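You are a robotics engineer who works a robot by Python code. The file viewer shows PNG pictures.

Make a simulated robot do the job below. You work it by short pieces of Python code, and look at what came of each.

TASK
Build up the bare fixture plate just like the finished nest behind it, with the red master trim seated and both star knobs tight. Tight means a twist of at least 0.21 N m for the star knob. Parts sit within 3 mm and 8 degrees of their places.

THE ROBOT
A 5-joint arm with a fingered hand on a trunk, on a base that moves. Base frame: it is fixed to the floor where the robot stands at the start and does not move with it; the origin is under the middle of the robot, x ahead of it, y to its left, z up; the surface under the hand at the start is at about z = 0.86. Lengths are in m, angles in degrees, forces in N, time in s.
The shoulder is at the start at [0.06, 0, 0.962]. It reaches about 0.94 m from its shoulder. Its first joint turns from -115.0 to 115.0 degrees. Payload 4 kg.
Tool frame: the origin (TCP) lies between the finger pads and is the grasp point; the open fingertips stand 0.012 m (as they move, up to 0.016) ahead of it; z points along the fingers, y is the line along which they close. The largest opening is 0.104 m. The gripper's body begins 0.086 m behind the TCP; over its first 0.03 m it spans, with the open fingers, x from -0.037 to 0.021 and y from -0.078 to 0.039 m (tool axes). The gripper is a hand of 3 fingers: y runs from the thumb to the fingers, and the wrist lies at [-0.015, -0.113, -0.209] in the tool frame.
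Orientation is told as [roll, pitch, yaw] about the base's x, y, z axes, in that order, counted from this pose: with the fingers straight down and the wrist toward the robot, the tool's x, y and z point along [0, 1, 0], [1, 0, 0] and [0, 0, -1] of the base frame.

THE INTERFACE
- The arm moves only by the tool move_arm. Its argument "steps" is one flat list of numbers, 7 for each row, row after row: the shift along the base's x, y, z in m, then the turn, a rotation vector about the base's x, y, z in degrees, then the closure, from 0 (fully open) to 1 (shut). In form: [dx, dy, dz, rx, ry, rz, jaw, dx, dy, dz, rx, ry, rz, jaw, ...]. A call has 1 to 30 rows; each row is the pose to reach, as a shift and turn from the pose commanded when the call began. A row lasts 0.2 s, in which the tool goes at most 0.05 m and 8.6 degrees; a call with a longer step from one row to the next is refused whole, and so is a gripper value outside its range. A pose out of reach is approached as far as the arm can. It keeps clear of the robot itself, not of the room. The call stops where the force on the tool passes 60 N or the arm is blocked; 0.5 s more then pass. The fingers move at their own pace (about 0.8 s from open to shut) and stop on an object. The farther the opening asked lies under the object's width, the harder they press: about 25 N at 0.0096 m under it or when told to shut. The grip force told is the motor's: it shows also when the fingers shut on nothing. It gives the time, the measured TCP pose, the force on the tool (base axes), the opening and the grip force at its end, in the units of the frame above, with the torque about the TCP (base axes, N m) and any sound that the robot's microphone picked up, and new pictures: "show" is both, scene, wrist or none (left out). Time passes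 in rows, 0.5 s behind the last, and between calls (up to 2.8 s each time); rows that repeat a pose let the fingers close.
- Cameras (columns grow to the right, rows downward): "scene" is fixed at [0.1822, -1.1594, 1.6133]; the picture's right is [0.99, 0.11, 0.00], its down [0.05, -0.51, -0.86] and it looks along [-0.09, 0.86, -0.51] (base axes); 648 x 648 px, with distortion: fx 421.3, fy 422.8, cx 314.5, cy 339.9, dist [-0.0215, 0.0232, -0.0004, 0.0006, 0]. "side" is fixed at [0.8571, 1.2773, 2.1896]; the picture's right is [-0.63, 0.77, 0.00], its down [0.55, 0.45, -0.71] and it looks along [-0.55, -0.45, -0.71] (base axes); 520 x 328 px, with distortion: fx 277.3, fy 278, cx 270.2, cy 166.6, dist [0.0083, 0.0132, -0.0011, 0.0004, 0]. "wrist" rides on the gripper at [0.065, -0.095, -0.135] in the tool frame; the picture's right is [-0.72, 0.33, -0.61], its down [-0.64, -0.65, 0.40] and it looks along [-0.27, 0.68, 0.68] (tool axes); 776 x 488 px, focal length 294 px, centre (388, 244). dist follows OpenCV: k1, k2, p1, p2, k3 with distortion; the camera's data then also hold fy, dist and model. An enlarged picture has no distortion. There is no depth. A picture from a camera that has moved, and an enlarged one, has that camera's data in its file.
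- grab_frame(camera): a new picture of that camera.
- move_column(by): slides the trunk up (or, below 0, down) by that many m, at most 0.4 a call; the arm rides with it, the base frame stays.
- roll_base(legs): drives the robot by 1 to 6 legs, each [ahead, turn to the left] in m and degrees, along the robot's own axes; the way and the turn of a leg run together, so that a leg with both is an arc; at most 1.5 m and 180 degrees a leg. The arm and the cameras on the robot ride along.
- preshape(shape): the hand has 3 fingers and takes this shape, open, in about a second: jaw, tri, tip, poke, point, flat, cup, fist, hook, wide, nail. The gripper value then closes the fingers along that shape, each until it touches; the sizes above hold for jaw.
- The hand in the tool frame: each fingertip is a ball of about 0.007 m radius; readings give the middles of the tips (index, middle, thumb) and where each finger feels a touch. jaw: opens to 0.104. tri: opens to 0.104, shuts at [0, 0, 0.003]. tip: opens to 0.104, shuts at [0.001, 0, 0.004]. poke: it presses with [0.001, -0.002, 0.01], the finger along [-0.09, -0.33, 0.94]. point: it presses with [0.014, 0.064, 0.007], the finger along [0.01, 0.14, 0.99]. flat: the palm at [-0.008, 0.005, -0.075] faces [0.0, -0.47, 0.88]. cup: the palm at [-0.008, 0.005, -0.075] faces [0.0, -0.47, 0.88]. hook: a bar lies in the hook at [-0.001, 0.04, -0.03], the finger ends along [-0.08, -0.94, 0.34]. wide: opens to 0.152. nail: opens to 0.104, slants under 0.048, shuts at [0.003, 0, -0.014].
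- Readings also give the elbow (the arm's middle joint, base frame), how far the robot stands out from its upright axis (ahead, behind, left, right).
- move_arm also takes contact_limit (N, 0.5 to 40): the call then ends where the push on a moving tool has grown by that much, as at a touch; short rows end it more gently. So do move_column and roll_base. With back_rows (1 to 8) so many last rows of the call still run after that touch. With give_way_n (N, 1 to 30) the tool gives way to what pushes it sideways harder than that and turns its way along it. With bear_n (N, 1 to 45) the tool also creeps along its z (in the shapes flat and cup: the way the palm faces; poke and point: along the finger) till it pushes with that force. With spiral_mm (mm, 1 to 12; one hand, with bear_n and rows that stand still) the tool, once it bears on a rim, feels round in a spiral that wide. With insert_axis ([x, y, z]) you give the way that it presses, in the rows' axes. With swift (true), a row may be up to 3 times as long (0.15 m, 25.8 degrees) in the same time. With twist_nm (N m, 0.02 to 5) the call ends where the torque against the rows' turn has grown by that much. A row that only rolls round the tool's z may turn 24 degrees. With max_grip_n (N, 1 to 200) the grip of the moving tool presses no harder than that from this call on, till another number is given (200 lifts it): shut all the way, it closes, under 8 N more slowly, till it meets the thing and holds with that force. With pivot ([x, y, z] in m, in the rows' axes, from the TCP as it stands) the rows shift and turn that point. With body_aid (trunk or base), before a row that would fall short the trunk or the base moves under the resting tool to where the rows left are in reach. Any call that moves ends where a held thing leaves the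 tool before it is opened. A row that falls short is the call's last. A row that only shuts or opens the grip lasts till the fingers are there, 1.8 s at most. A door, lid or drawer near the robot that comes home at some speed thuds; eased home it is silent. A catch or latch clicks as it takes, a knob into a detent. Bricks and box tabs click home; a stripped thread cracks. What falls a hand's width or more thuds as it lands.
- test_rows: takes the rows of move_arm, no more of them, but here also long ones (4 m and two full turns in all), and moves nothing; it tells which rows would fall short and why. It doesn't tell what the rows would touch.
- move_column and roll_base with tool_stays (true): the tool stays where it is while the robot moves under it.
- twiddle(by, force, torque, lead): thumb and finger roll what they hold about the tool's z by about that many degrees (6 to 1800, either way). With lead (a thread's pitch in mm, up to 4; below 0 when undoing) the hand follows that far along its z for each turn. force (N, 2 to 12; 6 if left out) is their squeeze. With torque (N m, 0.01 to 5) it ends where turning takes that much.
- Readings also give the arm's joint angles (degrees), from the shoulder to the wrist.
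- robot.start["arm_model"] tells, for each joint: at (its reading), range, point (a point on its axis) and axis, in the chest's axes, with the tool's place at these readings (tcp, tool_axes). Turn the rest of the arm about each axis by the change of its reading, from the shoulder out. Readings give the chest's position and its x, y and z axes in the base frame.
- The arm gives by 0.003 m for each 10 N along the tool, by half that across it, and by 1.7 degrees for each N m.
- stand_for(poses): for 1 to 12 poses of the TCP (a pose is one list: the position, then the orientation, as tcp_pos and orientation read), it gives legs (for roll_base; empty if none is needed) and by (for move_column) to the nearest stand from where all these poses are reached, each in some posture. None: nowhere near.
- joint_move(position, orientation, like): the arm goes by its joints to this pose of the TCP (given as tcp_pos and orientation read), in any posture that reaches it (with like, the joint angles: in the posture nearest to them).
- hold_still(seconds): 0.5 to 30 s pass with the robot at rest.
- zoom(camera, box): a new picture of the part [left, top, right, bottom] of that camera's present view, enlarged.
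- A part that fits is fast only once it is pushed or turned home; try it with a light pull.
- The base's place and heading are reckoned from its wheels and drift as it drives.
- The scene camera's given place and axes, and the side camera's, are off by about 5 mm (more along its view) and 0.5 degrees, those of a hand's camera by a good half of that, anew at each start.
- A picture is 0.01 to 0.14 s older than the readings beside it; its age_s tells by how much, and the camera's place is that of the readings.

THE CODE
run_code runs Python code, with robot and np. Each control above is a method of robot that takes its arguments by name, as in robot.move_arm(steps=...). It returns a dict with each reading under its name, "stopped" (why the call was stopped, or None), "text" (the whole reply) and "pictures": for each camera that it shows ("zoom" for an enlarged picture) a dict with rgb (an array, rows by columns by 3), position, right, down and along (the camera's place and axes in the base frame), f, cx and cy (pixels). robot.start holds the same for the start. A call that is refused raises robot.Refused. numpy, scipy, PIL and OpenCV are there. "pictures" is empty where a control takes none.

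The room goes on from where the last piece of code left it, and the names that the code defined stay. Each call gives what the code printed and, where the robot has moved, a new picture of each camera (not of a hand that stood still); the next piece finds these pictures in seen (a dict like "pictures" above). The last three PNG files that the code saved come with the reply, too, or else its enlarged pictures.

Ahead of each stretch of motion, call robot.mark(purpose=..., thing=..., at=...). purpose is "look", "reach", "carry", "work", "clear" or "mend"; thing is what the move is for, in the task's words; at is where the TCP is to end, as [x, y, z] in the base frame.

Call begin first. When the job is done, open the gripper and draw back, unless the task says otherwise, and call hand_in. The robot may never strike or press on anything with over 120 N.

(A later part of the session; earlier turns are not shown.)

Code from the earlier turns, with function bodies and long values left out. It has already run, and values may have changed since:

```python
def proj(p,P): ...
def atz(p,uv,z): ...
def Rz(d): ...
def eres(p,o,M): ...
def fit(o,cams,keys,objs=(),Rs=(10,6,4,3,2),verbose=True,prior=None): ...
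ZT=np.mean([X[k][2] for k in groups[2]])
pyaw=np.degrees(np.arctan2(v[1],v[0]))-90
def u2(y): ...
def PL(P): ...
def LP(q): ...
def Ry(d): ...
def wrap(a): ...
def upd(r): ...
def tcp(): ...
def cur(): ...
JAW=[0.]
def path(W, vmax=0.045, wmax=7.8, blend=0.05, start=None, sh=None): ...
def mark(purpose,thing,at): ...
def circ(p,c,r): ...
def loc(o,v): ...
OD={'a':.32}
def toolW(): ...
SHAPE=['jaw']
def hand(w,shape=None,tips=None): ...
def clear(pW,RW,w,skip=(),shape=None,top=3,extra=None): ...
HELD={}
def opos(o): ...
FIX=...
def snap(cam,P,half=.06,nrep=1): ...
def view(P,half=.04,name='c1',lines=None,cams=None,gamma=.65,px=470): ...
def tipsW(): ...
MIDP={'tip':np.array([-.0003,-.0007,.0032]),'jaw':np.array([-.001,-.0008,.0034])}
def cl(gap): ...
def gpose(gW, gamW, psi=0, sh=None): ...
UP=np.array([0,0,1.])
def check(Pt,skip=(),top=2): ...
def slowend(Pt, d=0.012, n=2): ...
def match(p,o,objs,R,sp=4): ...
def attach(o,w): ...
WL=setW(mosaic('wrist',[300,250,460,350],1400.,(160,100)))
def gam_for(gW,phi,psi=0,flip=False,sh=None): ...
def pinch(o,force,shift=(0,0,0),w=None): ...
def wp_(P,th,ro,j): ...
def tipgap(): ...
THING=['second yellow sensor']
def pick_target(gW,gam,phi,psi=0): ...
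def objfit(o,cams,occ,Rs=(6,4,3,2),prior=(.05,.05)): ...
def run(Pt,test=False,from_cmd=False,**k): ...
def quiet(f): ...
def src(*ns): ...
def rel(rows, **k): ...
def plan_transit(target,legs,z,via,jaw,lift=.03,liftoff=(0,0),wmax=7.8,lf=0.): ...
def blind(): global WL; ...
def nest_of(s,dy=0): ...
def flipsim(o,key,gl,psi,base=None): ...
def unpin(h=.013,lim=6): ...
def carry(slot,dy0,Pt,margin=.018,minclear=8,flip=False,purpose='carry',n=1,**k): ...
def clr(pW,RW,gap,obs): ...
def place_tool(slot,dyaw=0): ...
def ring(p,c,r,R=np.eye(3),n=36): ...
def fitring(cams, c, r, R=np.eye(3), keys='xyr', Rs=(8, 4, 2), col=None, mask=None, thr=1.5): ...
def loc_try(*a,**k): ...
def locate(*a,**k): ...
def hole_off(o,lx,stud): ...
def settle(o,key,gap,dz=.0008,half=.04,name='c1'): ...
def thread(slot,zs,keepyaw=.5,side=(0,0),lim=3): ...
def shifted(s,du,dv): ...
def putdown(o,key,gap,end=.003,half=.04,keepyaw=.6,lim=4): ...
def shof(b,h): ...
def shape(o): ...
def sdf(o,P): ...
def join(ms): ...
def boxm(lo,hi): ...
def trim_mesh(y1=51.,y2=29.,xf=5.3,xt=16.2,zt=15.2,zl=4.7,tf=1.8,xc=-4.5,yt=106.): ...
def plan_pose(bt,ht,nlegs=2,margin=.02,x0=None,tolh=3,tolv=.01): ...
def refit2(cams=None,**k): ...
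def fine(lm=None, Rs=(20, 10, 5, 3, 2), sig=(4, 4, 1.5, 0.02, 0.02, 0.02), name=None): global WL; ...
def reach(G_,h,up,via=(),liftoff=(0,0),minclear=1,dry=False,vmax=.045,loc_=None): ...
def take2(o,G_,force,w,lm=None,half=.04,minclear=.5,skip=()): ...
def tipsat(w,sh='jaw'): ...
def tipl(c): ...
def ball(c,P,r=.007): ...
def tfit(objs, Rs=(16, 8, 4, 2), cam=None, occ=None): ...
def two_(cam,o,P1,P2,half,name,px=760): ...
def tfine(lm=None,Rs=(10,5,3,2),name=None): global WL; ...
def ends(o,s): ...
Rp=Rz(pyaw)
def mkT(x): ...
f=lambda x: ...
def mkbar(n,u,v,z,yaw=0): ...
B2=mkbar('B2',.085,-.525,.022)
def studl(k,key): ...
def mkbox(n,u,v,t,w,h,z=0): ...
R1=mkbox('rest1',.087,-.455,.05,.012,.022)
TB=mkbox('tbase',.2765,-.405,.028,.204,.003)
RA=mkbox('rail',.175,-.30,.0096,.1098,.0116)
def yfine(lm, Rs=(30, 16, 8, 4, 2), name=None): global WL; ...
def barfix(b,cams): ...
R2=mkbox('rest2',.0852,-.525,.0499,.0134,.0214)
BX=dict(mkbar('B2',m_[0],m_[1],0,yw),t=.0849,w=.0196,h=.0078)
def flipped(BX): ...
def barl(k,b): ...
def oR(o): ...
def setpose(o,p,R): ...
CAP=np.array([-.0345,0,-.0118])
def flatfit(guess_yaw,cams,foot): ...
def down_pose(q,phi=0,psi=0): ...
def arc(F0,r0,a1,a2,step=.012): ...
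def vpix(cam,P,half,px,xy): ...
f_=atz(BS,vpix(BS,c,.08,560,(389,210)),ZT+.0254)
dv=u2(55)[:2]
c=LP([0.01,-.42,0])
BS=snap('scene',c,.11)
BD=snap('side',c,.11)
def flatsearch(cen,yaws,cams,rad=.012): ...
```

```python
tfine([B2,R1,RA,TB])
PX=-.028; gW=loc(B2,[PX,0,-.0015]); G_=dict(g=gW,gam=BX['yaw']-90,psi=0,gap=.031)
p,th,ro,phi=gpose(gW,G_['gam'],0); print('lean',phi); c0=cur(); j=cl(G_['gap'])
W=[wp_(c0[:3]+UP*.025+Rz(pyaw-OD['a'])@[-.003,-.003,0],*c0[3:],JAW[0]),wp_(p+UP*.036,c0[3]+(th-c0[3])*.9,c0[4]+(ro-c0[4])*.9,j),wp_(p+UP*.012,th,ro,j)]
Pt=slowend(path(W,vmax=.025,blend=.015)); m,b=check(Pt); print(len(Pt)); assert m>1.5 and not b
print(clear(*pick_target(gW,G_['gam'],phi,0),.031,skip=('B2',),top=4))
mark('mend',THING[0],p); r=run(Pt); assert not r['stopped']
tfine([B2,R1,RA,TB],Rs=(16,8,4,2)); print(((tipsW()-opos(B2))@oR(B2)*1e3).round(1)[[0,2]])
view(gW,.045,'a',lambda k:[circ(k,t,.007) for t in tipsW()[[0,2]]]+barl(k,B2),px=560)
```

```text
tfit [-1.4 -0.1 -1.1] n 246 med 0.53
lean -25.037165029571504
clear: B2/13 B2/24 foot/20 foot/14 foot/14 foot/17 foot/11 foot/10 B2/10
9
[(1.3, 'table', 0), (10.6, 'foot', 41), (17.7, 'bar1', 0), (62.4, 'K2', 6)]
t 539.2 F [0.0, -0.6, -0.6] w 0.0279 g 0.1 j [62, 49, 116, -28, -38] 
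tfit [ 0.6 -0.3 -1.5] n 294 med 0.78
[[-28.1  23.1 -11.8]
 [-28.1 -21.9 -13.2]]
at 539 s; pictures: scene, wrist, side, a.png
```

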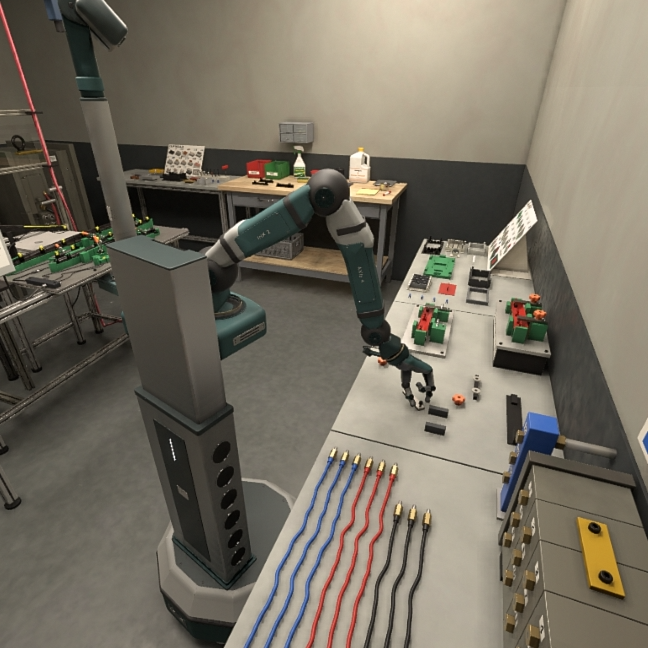

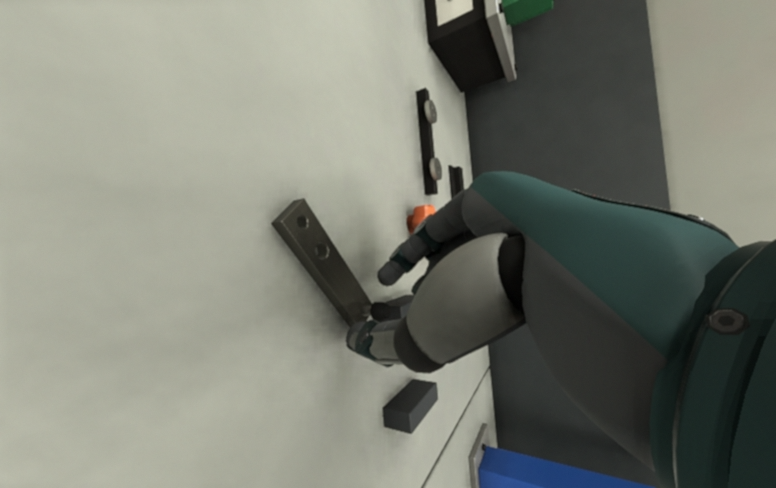

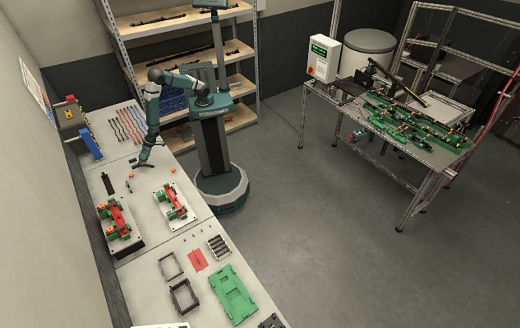

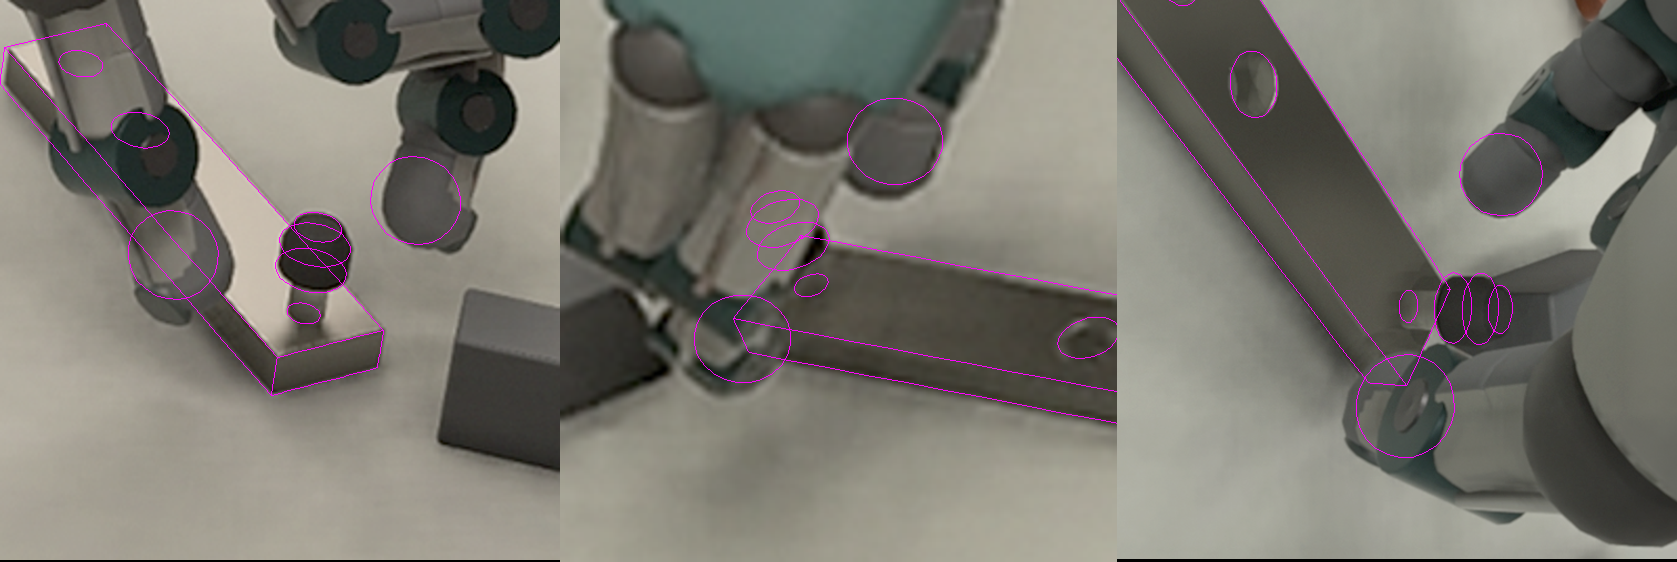

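```python
sh_=-.0008*u2(40.5)[:2]
r=rel([(*sh_,-z*1e-3) for z in(3,6,8,9.3,10.3,11.3,12.3,13.3,14.3)],contact_limit=2.5); print(r['wrist_force'],r['touch'] if 'touch' in r else None)
tfine([B2,R1,RA,TB]); print(((tipsW()-opos(B2))@oR(B2)*1e3).round(1)[[0,2]])
r=pinch(B2,6,(0,0,-.0003),.020); print(r['text'][:520]); HELD['w']=tipgap()-.002
blind(); BS=snap('scene',c,.11); BD=snap('side',c,.11); objfit(B2,[BS,BD,WL],[R1,R2]); attach(B2,HELD['w']); print(((tipsW()-opos(B2))@oR(B2)*1e3).round(1)[[0,2]],PL(opos(B2)),(oR(B2).T@Rp).round(3))
view(gW,.045,'a',lambda k:[circ(k,t,.007) for t in tipsW()[[0,2]]]+barl(k,B2),px=560,cams=[BS,BD,WL])
```

```text
t 541.5 F [-0.9, 0.0, 0.7] w 0.0326 g 0.1 j [62, 51, 115, -30, -38] STOP stopped in row 9: the force on the tool changed by as much as was aske
[-0.9, 0.0, 0.7] [[0.003, 0.0242, 0.0117], None, None]
tfit [-0.3 -0.3  1.3] n 315 med 0.72
[[-27.5  20.7  -2.1]
 [-27.6 -24.4  -4.2]]
t 543.2 F [-0.7, 0.9, 2.7] w 0.019 g 6.1 j [62, 51, 115, -29, -38] 
    err [-1.6  1.4  0.2] [-0.  0.  0.]
    tips [[0.0007, 0.0141, 0.0023], [-0.0079, -0.0033, -0.0581], [-0.0004, -0.0156, 0.003]]
time_s: 543.2
tcp_pos: [0.355, -0.2574, 0.8726]
orientation: [-25.0, 0.2, 20.1]
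wrist_force: [-0.7, 0.9, 2.7]
mean force: [-0.56, 0.49, 1.33]
ft_torque: [0.0, -0.01, 0.02]
gripper_width: 0.019
grasp_force: 6.1
shape: tip
fingertips: [[0.0007, 0.0141, 0.0023], [-0.0079, -0.0033, -0.0581], [-0.0004, -0.0156, 0.003]]
touch: [[0.0012, 0.0092, 0.0049], -, [0.0016, -0.0101, 0.0043]]
joint angles: [62.0, 50.7, 0.0, 115.2, 0.0, -29.4, -37.8]
elbow: [0.1031, -0.2104, 1.4065]
joints allow a turn about the tool's z of: [0.0, 
B2 n [61, 62, 154] med [1.56, 0.18, 0.24] hand shift [0.3 0.3 0.3]
[[-24.9  12.9  -4. ]
 [-26.5 -16.8  -3.7]] [ 0.0137 -0.4199  0.0069] [[-0.644  0.765  0.   ]
 [ 0.765  0.644 -0.01 ]
 [-0.007 -0.006 -1.   ]]
at 543 s; pictures: scene, wrist, side, a.png
```

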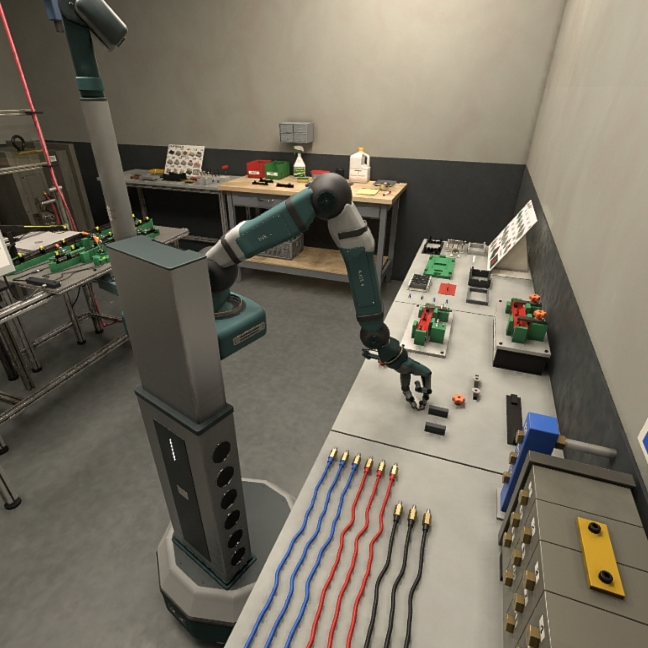

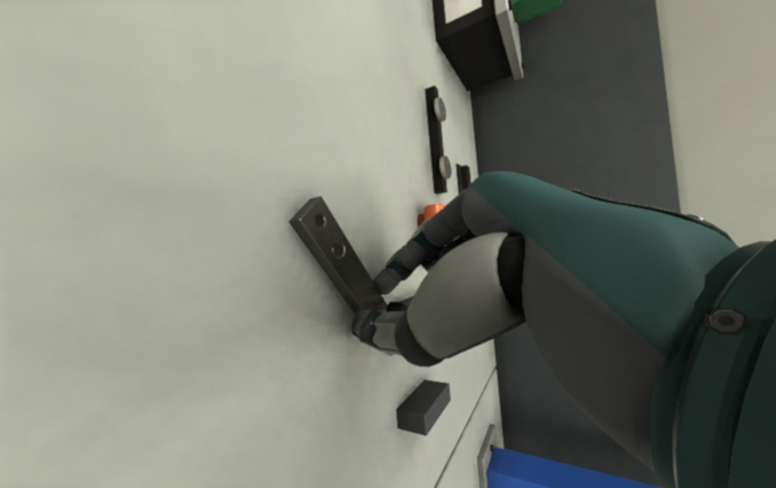

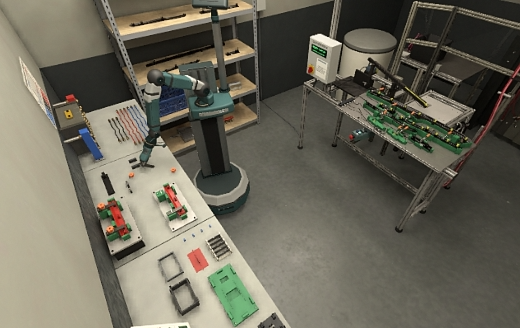

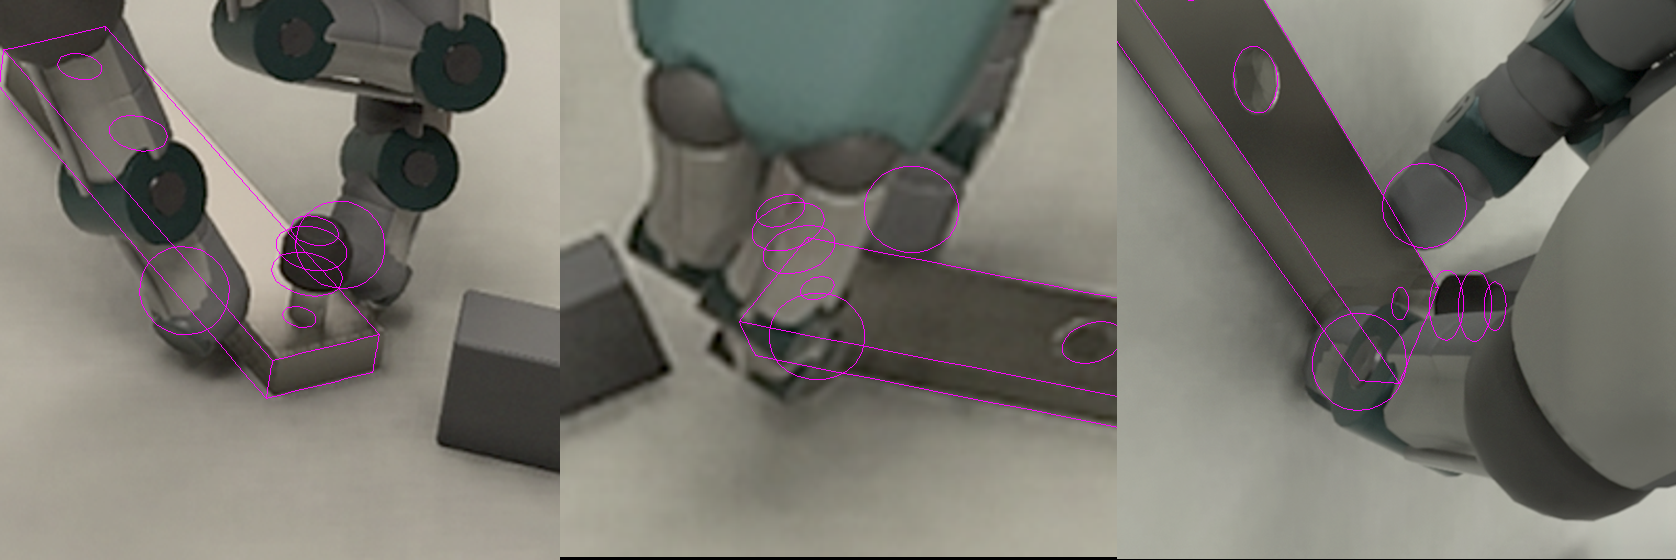

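```python
B2.update(flipped(BX)); attach(B2,HELD['w'])
H1=loc(B2,[.04245,0,.0078]); y0=BX['yaw']; PLOC=np.array([-.027,0,-.0023]); pW,RW=toolW(); OFF=(pW+RW@MIDP['tip'])-loc(B2,PLOC); print(OFF@Rp*1e3)
def flip_pose(t,dy=0.):
    # bar tipped by t about its hole end, its plane turned by dy
    R=Rz(y0+dy)@Ry(t)@np.diag([1,-1,-1]); f=u2(y0+dy)
    o=H1-R@[.04245,0,.0078] if t<=90 else H1+.0078*f-R@[.04245,0,0]
    return o,R
print(Ry(30).round(2), PL(flip_pose(30)[0]+flip_pose(30)[1]@PLOC))
def flip_row(t,dy,press=0.):
    o,R=flip_pose(t,dy); P=o+R@PLOC+OFF+R[:,0]*press; p,th,ro,phi=gpose(P,y0+dy-90,0); return wp_(p,th,ro,1.)
Pt=np.array([flip_row(t,0) for t in(1.5,4,8,13,18,22,25)]); print((Pt[:,:3]-cur()[:3]).round(4),Pt[:,3:5]-cur()[3:]); assert Pt[-1,2]-cur()[2]>.02
mark('mend',THING[0],Pt[-1,:3]); r=run(Pt,max_grip_n=5); print(r['fingertips'],r.get('touch'))
```

```text
[-2.2683 -0.2771  0.3194]
[[ 0.87  0.    0.5 ]
 [ 0.    1.    0.  ]
 [-0.5   0.    0.87]] [ 0.0222 -0.43    0.0435]
[[-0.0001  0.0003  0.0018]
 [-0.0003  0.0008  0.0048]
 [-0.0007  0.0019  0.0096]
 [-0.0014  0.0038  0.0154]
 [-0.0022  0.0061  0.021 ]
 [-0.003   0.0083  0.0253]
 [-0.0037  0.0101  0.0284]] [[-0.1024  0.1437]
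 [-0.0764  0.2116]
 [-0.0228  0.3516]
 [ 0.064   0.5803]
 [ 0.172   0.8674]
 [ 0.2728  1.138 ]
 [ 0.3562  1.364 ]]
t 544.5 F [0.4, -0.4, 0.1] w 0.0114 g 5.6 j [62, 50, 116, -29, -38] STOP stopped in row 5: the held thing left the tool; the commanded pose is 
[[0.0022, 0.0072, 0.0028], [-0.0088, -0.0036, -0.0575], [0.0021, -0.0084, 0.0012]] None
at 545 s; pictures: scene, wrist, side
```

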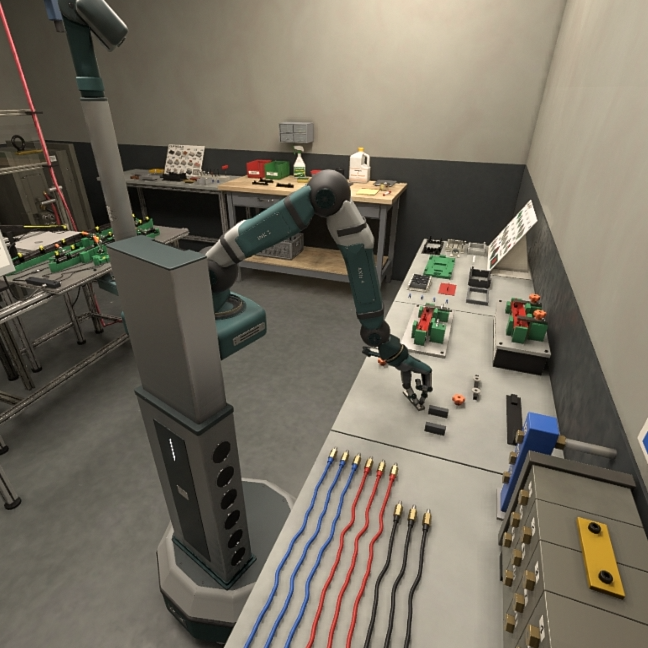

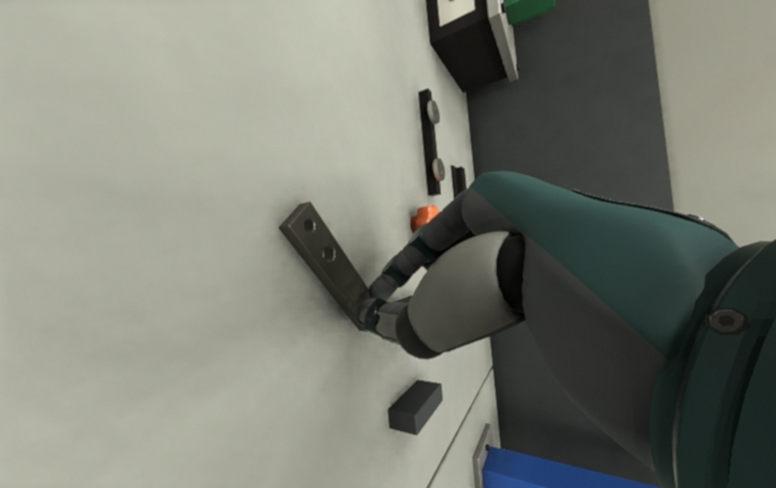

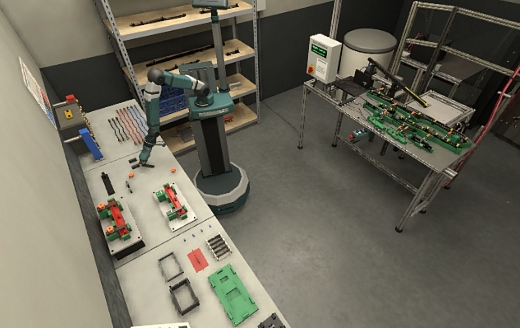

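```python
HELD.clear(); B2.update(flipped(BX)); JAW[0]=cl(.016); mark('mend',THING[0],tcp()[0]+UP*.03)
c0=cur(); zax=tcp()[1][:,2]
r=run(np.array([wp_(c0[:3]-zax*s,*c0[3:],cl(.024)) for s in(.003,.014,.028,.036)]))
r=upd(robot.preshape(shape='nail')); JAW[0]=0.; print(r['fingertips'])
c0=cur(); r=run(np.array([wp_(c0[:3],*c0[3:],cl(.030))]*3)); print(r['fingertips'],r['gripper_width'])
blind(); BS=snap('scene',c,.11); BD=snap('side',c,.11); g=flatfit(130.5,[BS,BD],loc(B2,CAP)); tfine([B2,R1,RA,TB])
view(tipsW()[[0,2]].mean(0),.06,'a',lambda k:[circ(k,t,.007) for t in tipsW()[[0,2]]]+barl(k,B2),px=560,cams=[BS,BD,WL])
```

```text
t 545.8 F [0.6, -0.2, -0.6] w 0.0236 g 0.0 j [60, 44, 119, -26, -37] 
[[0.0002, 0.0583, 0.0024], [-0.0093, -0.0041, -0.0468], [-0.0001, -0.0576, 0.0022]]
t 548.1 F [0.1, 0.0, -0.5] w 0.039 g 5.1 j [60, 44, 119, -26, -37] 
[[0.0022, 0.0232, -0.0148], [-0.0093, -0.0041, -0.0468], [0.0006, -0.027, -0.0143]] 0.039
bar heading 131.5 score 160 cap [ 0.0383 -0.4461  0.0196]
tfit [ 1.2 -1.3 -1.2] n 326 med 0.42
at 548 s; pictures: scene, wrist, side, a.png
```

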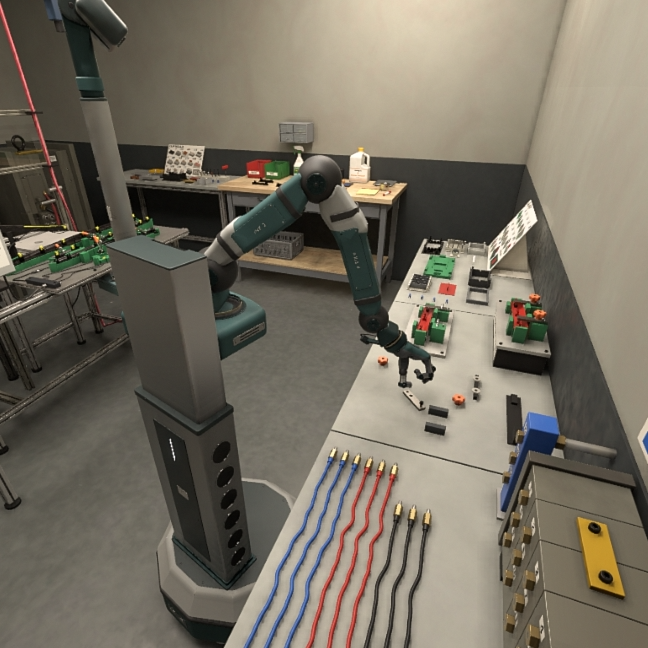

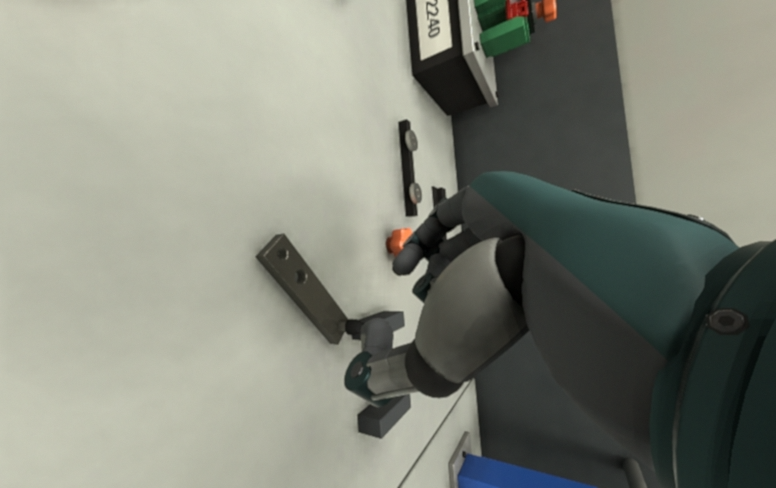

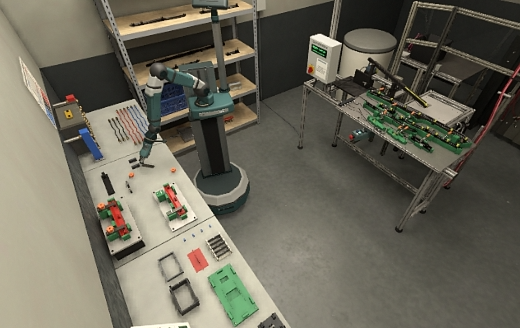

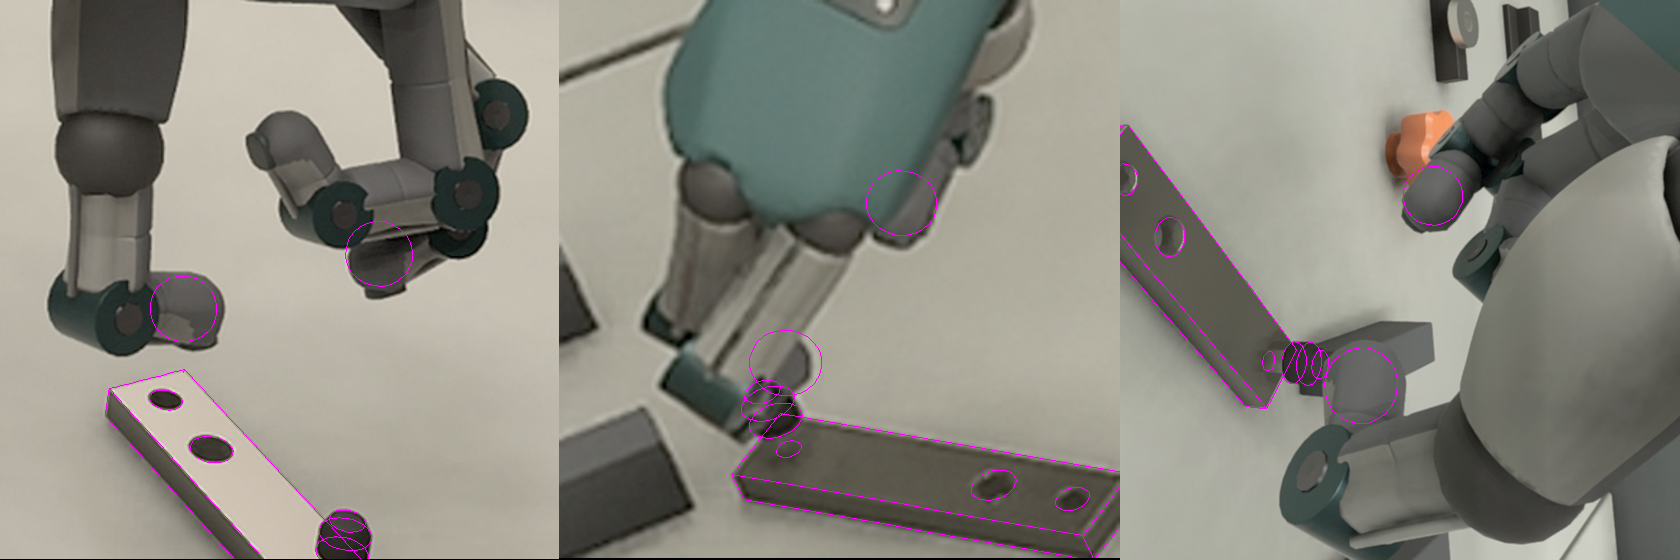

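```python
_hand0=hand
def hand(w,shape=None,tips=None):
    s=shape or SHAPE[0]
    if s!='nail': return _hand0(w,s,tips)
    H=_hand0(min(w+.035,.1),'tip'); H=H[H[:,2]<-.028]; ex=[]
    for sg,pts in((1,[(0,0),(.008,-.003),(.017,-.007),(.024,-.016),(.030,-.026),(.033,-.036)]),(-1,[(0,0),(.008,-.002),(.017,-.004),(.02,-.005),(.019,-.015)])):
        ex+=[[.0015,-.001+sg*(w/2+.007+a),-.0145+b,.007 if i==0 else .0085] for i,(a,b) in enumerate(pts)]
    return np.r_[ex,H]
SHAPE[0]='nail'; MIDP['nail']=np.array([.0018,-.0012,-.0145]); JAW[0]=cl(.030)
r=upd(robot.grab_frame(camera='wrist')) if False else None
PX=-.027; gW=loc(B2,[PX,0,-.0035]); p,th,ro,phi=gpose(gW,BX['yaw']-90,0); c0=cur(); print(phi,(p-c0[:3])@Rz(pyaw-OD['a']))
W=[wp_(p+UP*.03,th,ro,JAW[0]),wp_(p+UP*.010,th,ro,JAW[0])]
Pt=slowend(path(W,vmax=.02,blend=.012)); m,b=check(Pt); print(len(Pt))
COR=loc(B2,[.024,0,-.0035]); rows=[]
for s in np.linspace(0,1,7):
    yb=BX['yaw']-33*s; gi=COR-.051*u2(yb)-.006*min(s*4,1)*u2(yb-90); p_,th_,ro_,ph_=gpose(gi,yb-90,0); rows.append(wp_(p_,th_,ro_,JAW[0])); print(round(ph_,1),end=' ')
check(np.array(rows),('B2','foot','table'))
```

```text
-26.54325017901651 [ 0.0176 -0.0206 -0.0536]
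clear: foot/38 foot/25 foot/14 foot/11 foot/10
5
-26.5 -21.5 -16.9 -12.6 -8.5 -4.5 -0.6 clear: bar1/17 bar1/13 bar1/10 bar1/9 bar1/7 bar1/5 bar1/6
at 548 s; pictures: none, as the robot has not moved
```

```python
mark('mend',THING[0],p); r=run(Pt); assert not r['stopped']; print(r['fingertips'],r['gripper_width'])
tfine([B2,R1,RA,TB],Rs=(16,8,4,2)); print(((tipsW()-opos(B2))@oR(B2)*1e3).round(1)[[0,2]])
view(gW,.05,'a',lambda k:[circ(k,t,.007) for t in tipsW()[[0,2]]]+barl(k,B2),px=560)
```

```text
t 549.8 F [-0.8, 0.2, 0.1] w 0.0304 g 0.1 j [63, 52, 114, -30, -40] 
[[0.0023, 0.0218, -0.0142], [-0.0093, -0.0041, -0.0468], [0.0017, -0.0224, -0.0144]] 0.0304
tfit [-0.3 -1.3  0.7] n 336 med 0.74
[[-27.7  21.7 -13.8]
 [-28.1 -22.5 -14.2]]
at 550 s; pictures: scene, wrist, side, a.png
```

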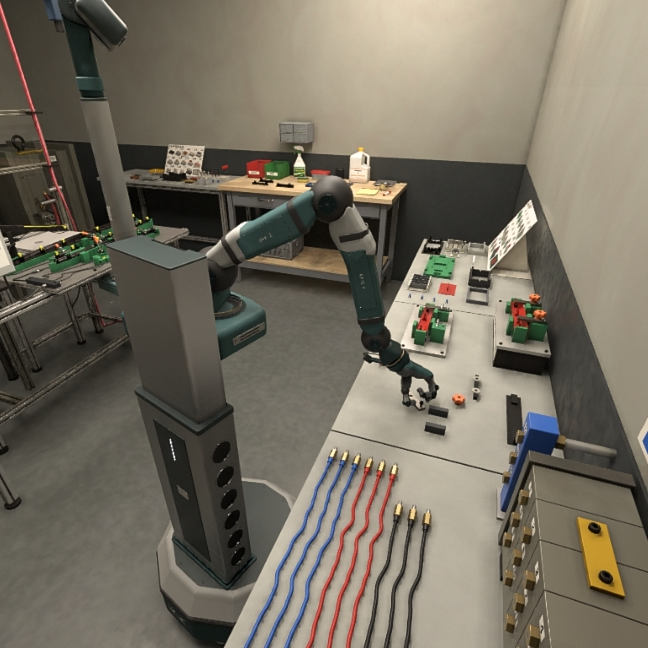

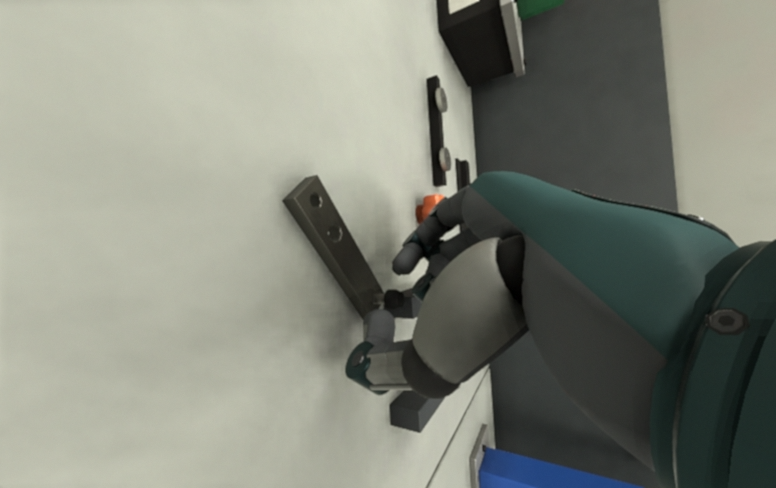

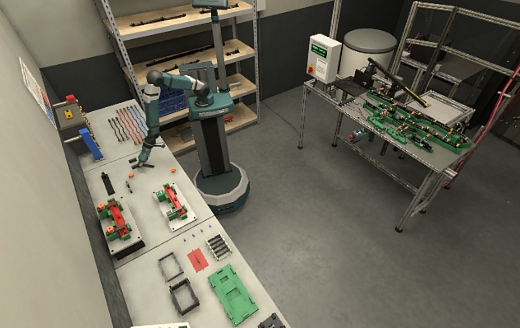

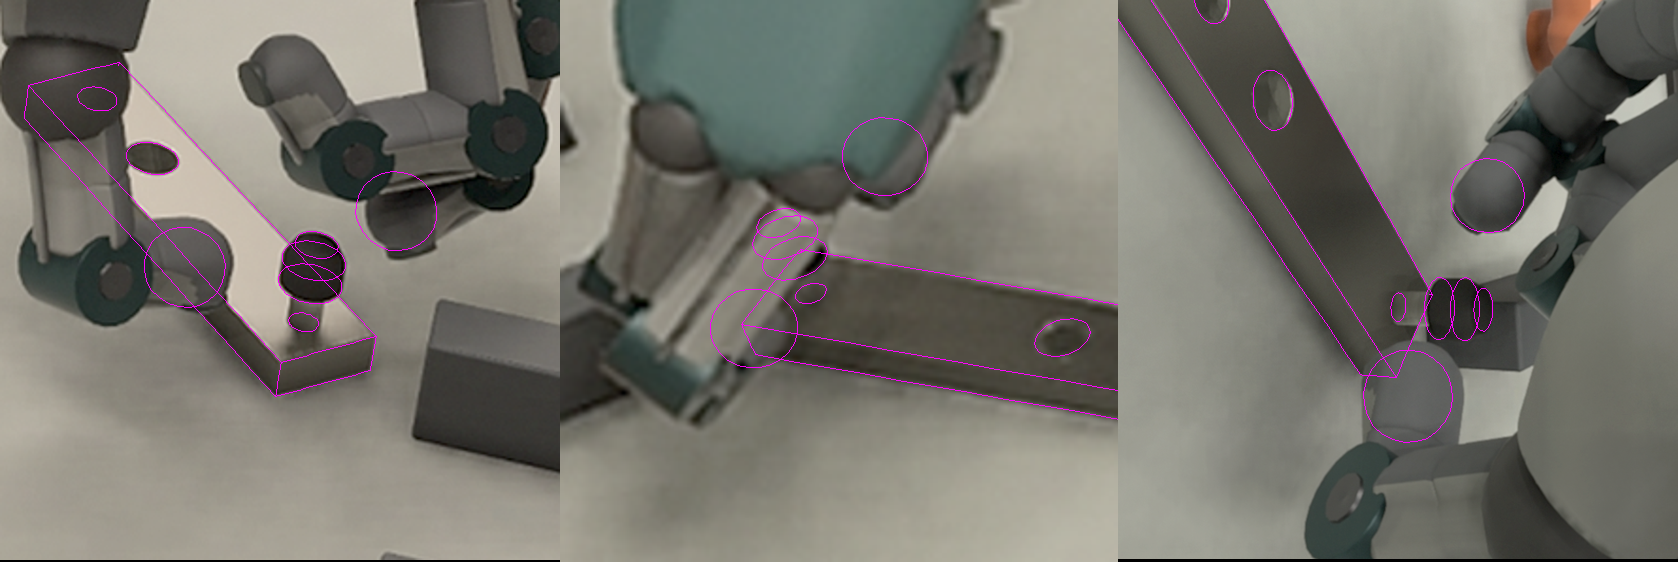

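```python
MIDP['nail']=np.array([.002,-.0004,-.0143]); COR=loc(B2,[.024,0,0]); rows=[]
for s,z in((0,.018),(0,.014),(0,.0115)):
    gi=loc(B2,[-.027,0,0]); gi[2]=ZT+z; p_,th_,ro_,ph_=gpose(gi,BX['yaw']-90,0); rows.append(wp_(p_,th_,ro_,JAW[0]))
for s in np.linspace(0,1,9)[1:]:
    yb=BX['yaw']-32*s; gi=COR-.051*u2(yb)-.006*min(s*4,1)*u2(yb-90); gi[2]=ZT+.0113-.0012*s; p_,th_,ro_,ph_=gpose(gi,yb-90,0); rows.append(wp_(p_,th_,ro_,JAW[0]))
Pt=np.array(rows); check(Pt,('B2','foot')); mark('mend',THING[0],Pt[-1,:3]); r=run(Pt,contact_limit=4); print(r['fingertips'],r.get('touch'))
blind(); BS=snap('scene',c,.11); BD=snap('side',c,.11); cen=COR-.024*u2(yb); g=flatsearch(cen,(95,102,110),[BS,BD],.003); tfine([B2,R1,RA,TB]); print(((tipsW()-opos(B2))@oR(B2)*1e3).round(1)[[0,2]],gam_for(g,0)-pyaw)
view(g,.06,'a',lambda k:[circ(k,t,.007) for t in tipsW()[[0,2]]]+barl(k,B2),px=560,cams=[BS,BD,WL])
```

```text
clear: table/11 table/7 table/5 table/4 table/4 table/4 table/4 table/4 table/4 table/4 table/3
t 551.6 F [-0.8, 0.4, 1.8] w 0.0288 g 0.0 j [63, 52, 114, -28, -34] STOP stopped in row 6: the force on the tool changed by as much as was aske
[[0.0023, 0.0213, -0.0129], [-0.0093, -0.0041, -0.0468], [0.0017, -0.0224, -0.0144]] [None, [-0.0065, 0.0059, -0.0239], None]
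bar heading 103.3 score 48 cap [ 0.0135 -0.4548  0.0196]
tfit [-0.5  2.  -0.4] n 214 med 0.68
[[-19.5  33.7  -4. ]
 [-36.5  -6.6  -5.6]] 7.20361450184863
at 552 s; pictures: scene, wrist, side, a.png
```

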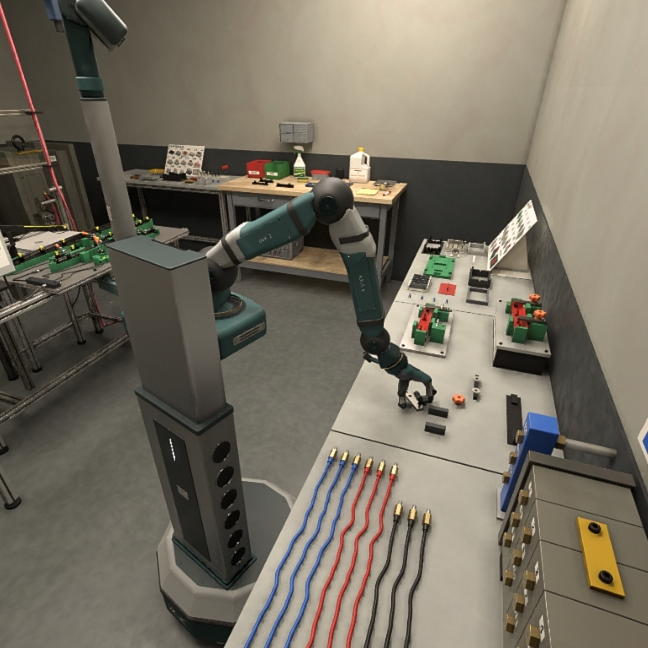

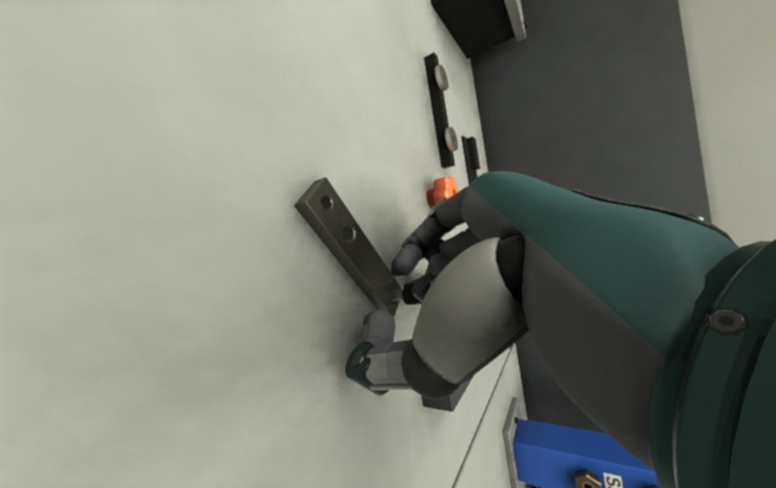

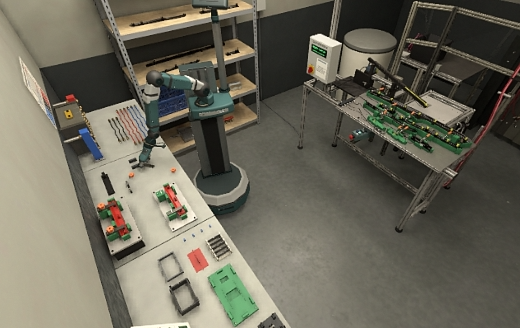

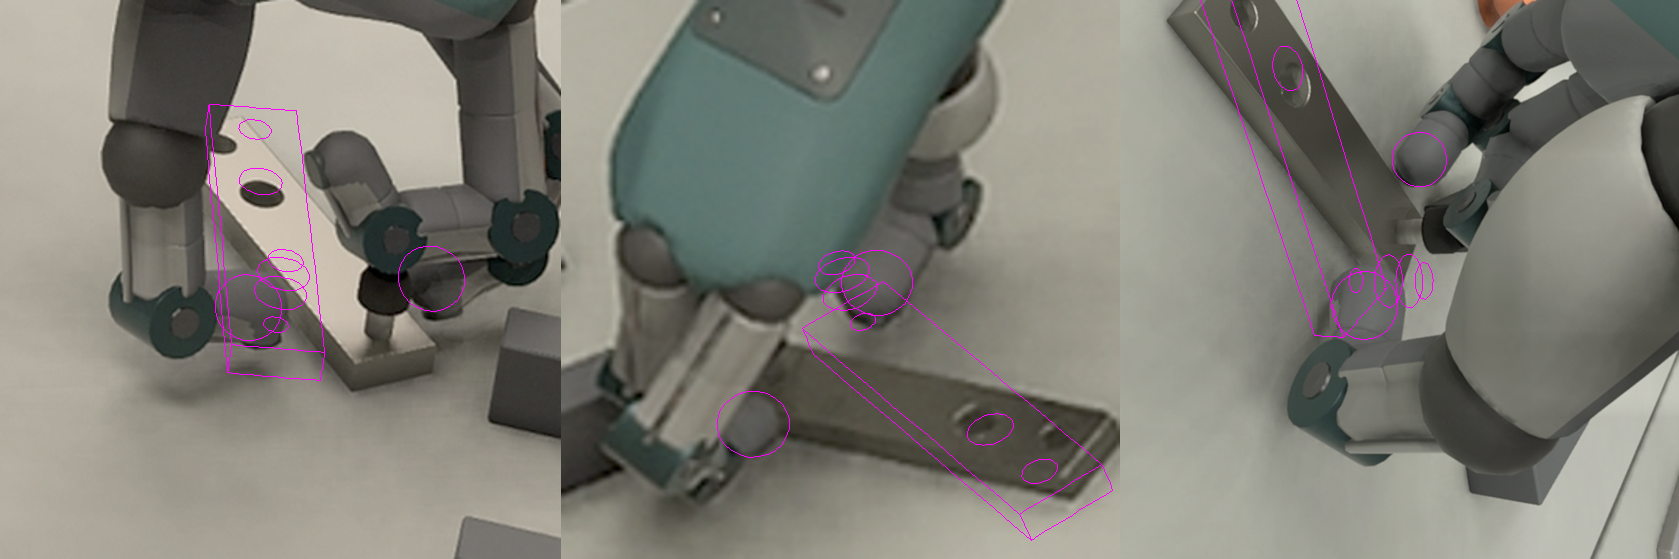

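```python
g=flatfit(128,[BS,BD],LP([.036,-.447,.0196])); tfine([B2,R1,RA,TB]); print(((tipsW()-opos(B2))@oR(B2)*1e3).round(1)[[0,2]])
view(g,.06,'a',lambda k:[circ(k,t,.007) for t in tipsW()[[0,2]]]+barl(k,B2),px=560,cams=[BS,BD,WL])
def nrow(g,z,gam,j=None,psi=0):
    g=np.array(g); g[2]=ZT+z; p_,th_,ro_,ph_=gpose(g,gam,psi); return wp_(p_,th_,ro_,JAW[0] if j is None else j)
yb0=BX['yaw']; rows=[nrow(loc(B2,[x,y,0]),z,yb0-90) for x,y,z in((-.027,.004,.016),(-.018,.001,.017),(0,0,.017),(.018,0,.015),(.027,.002,.012))]
COR=loc(B2,[-.025,0,0]); tgt=gam_for(COR+.024*u2(pyaw+102),0)+90; print(tgt-pyaw)
for s in np.linspace(0,1,6)[1:]:
    yb=yb0+(tgt-yb0)*s; rows.append(nrow(COR+.052*u2(yb)+.0055*u2(yb-90),.0112-.001*s,yb-90))
Pt=np.array(rows); check(Pt,('B2',))
```

```text
bar heading 128.5 score 135 cap [ 0.0344 -0.4498  0.0196]
tfit [-0.2 -0.4 -0.1] n 343 med 0.72
[[-26.4  17.   -3.9]
 [-24.6 -26.7  -5.5]]
100.89632461958061
clear: foot/5 foot/8 table/10 table/8 table/5 table/4 table/4 table/4 table/4 table/3
at 552 s; pictures: a.png
```

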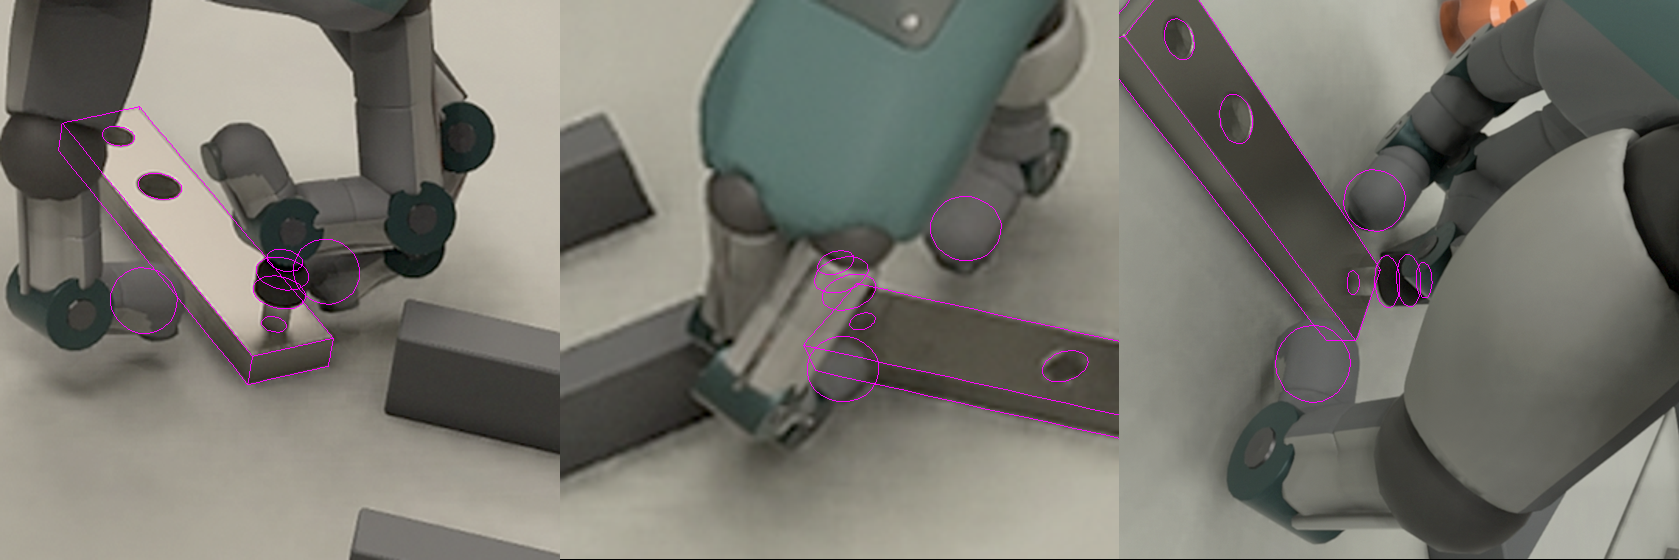

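```python
rows[0]=nrow(loc(B2,[-.025,-.004,0]),.016,yb0-93); rows[1]=nrow(loc(B2,[-.016,-.001,0]),.017,yb0-92); Pt=np.array(rows)
mark('mend',THING[0],Pt[-1,:3]); r=run(Pt,contact_limit=4); print(r['fingertips'],r.get('touch'))
blind(); BS=snap('scene',c,.11); BD=snap('side',c,.11); cen=COR+.025*u2(tgt); g=flatsearch(cen,(96,102,110),[BS,BD],.003); tfine([B2,R1,RA,TB]); print(((tipsW()-opos(B2))@oR(B2)*1e3).round(1)[[0,2]],gam_for(opos(B2),0)-pyaw)
view(opos(B2),.06,'a',lambda k:[circ(k,t,.007) for t in tipsW()[[0,2]]]+barl(k,B2),px=560,cams=[BS,BD,WL])
```

```text
t 555.6 F [-0.1, 0.5, -0.2] w 0.03 g 0.1 j [60, 53, 110, -20, 3] 
[[0.0026, 0.0221, -0.0144], [-0.0093, -0.0041, -0.0468], [0.0017, -0.0224, -0.0144]] None
bar heading 108.8 score 123 cap [ 0.0393 -0.4468  0.0196]
tfit [0.3 1.1 1.5] n 246 med 0.82
[[ 22.2  26.6  -4.1]
 [ 27.4 -17.6  -4.1]] 11.160146142418663
at 556 s; pictures: scene, wrist, side, a.png
```

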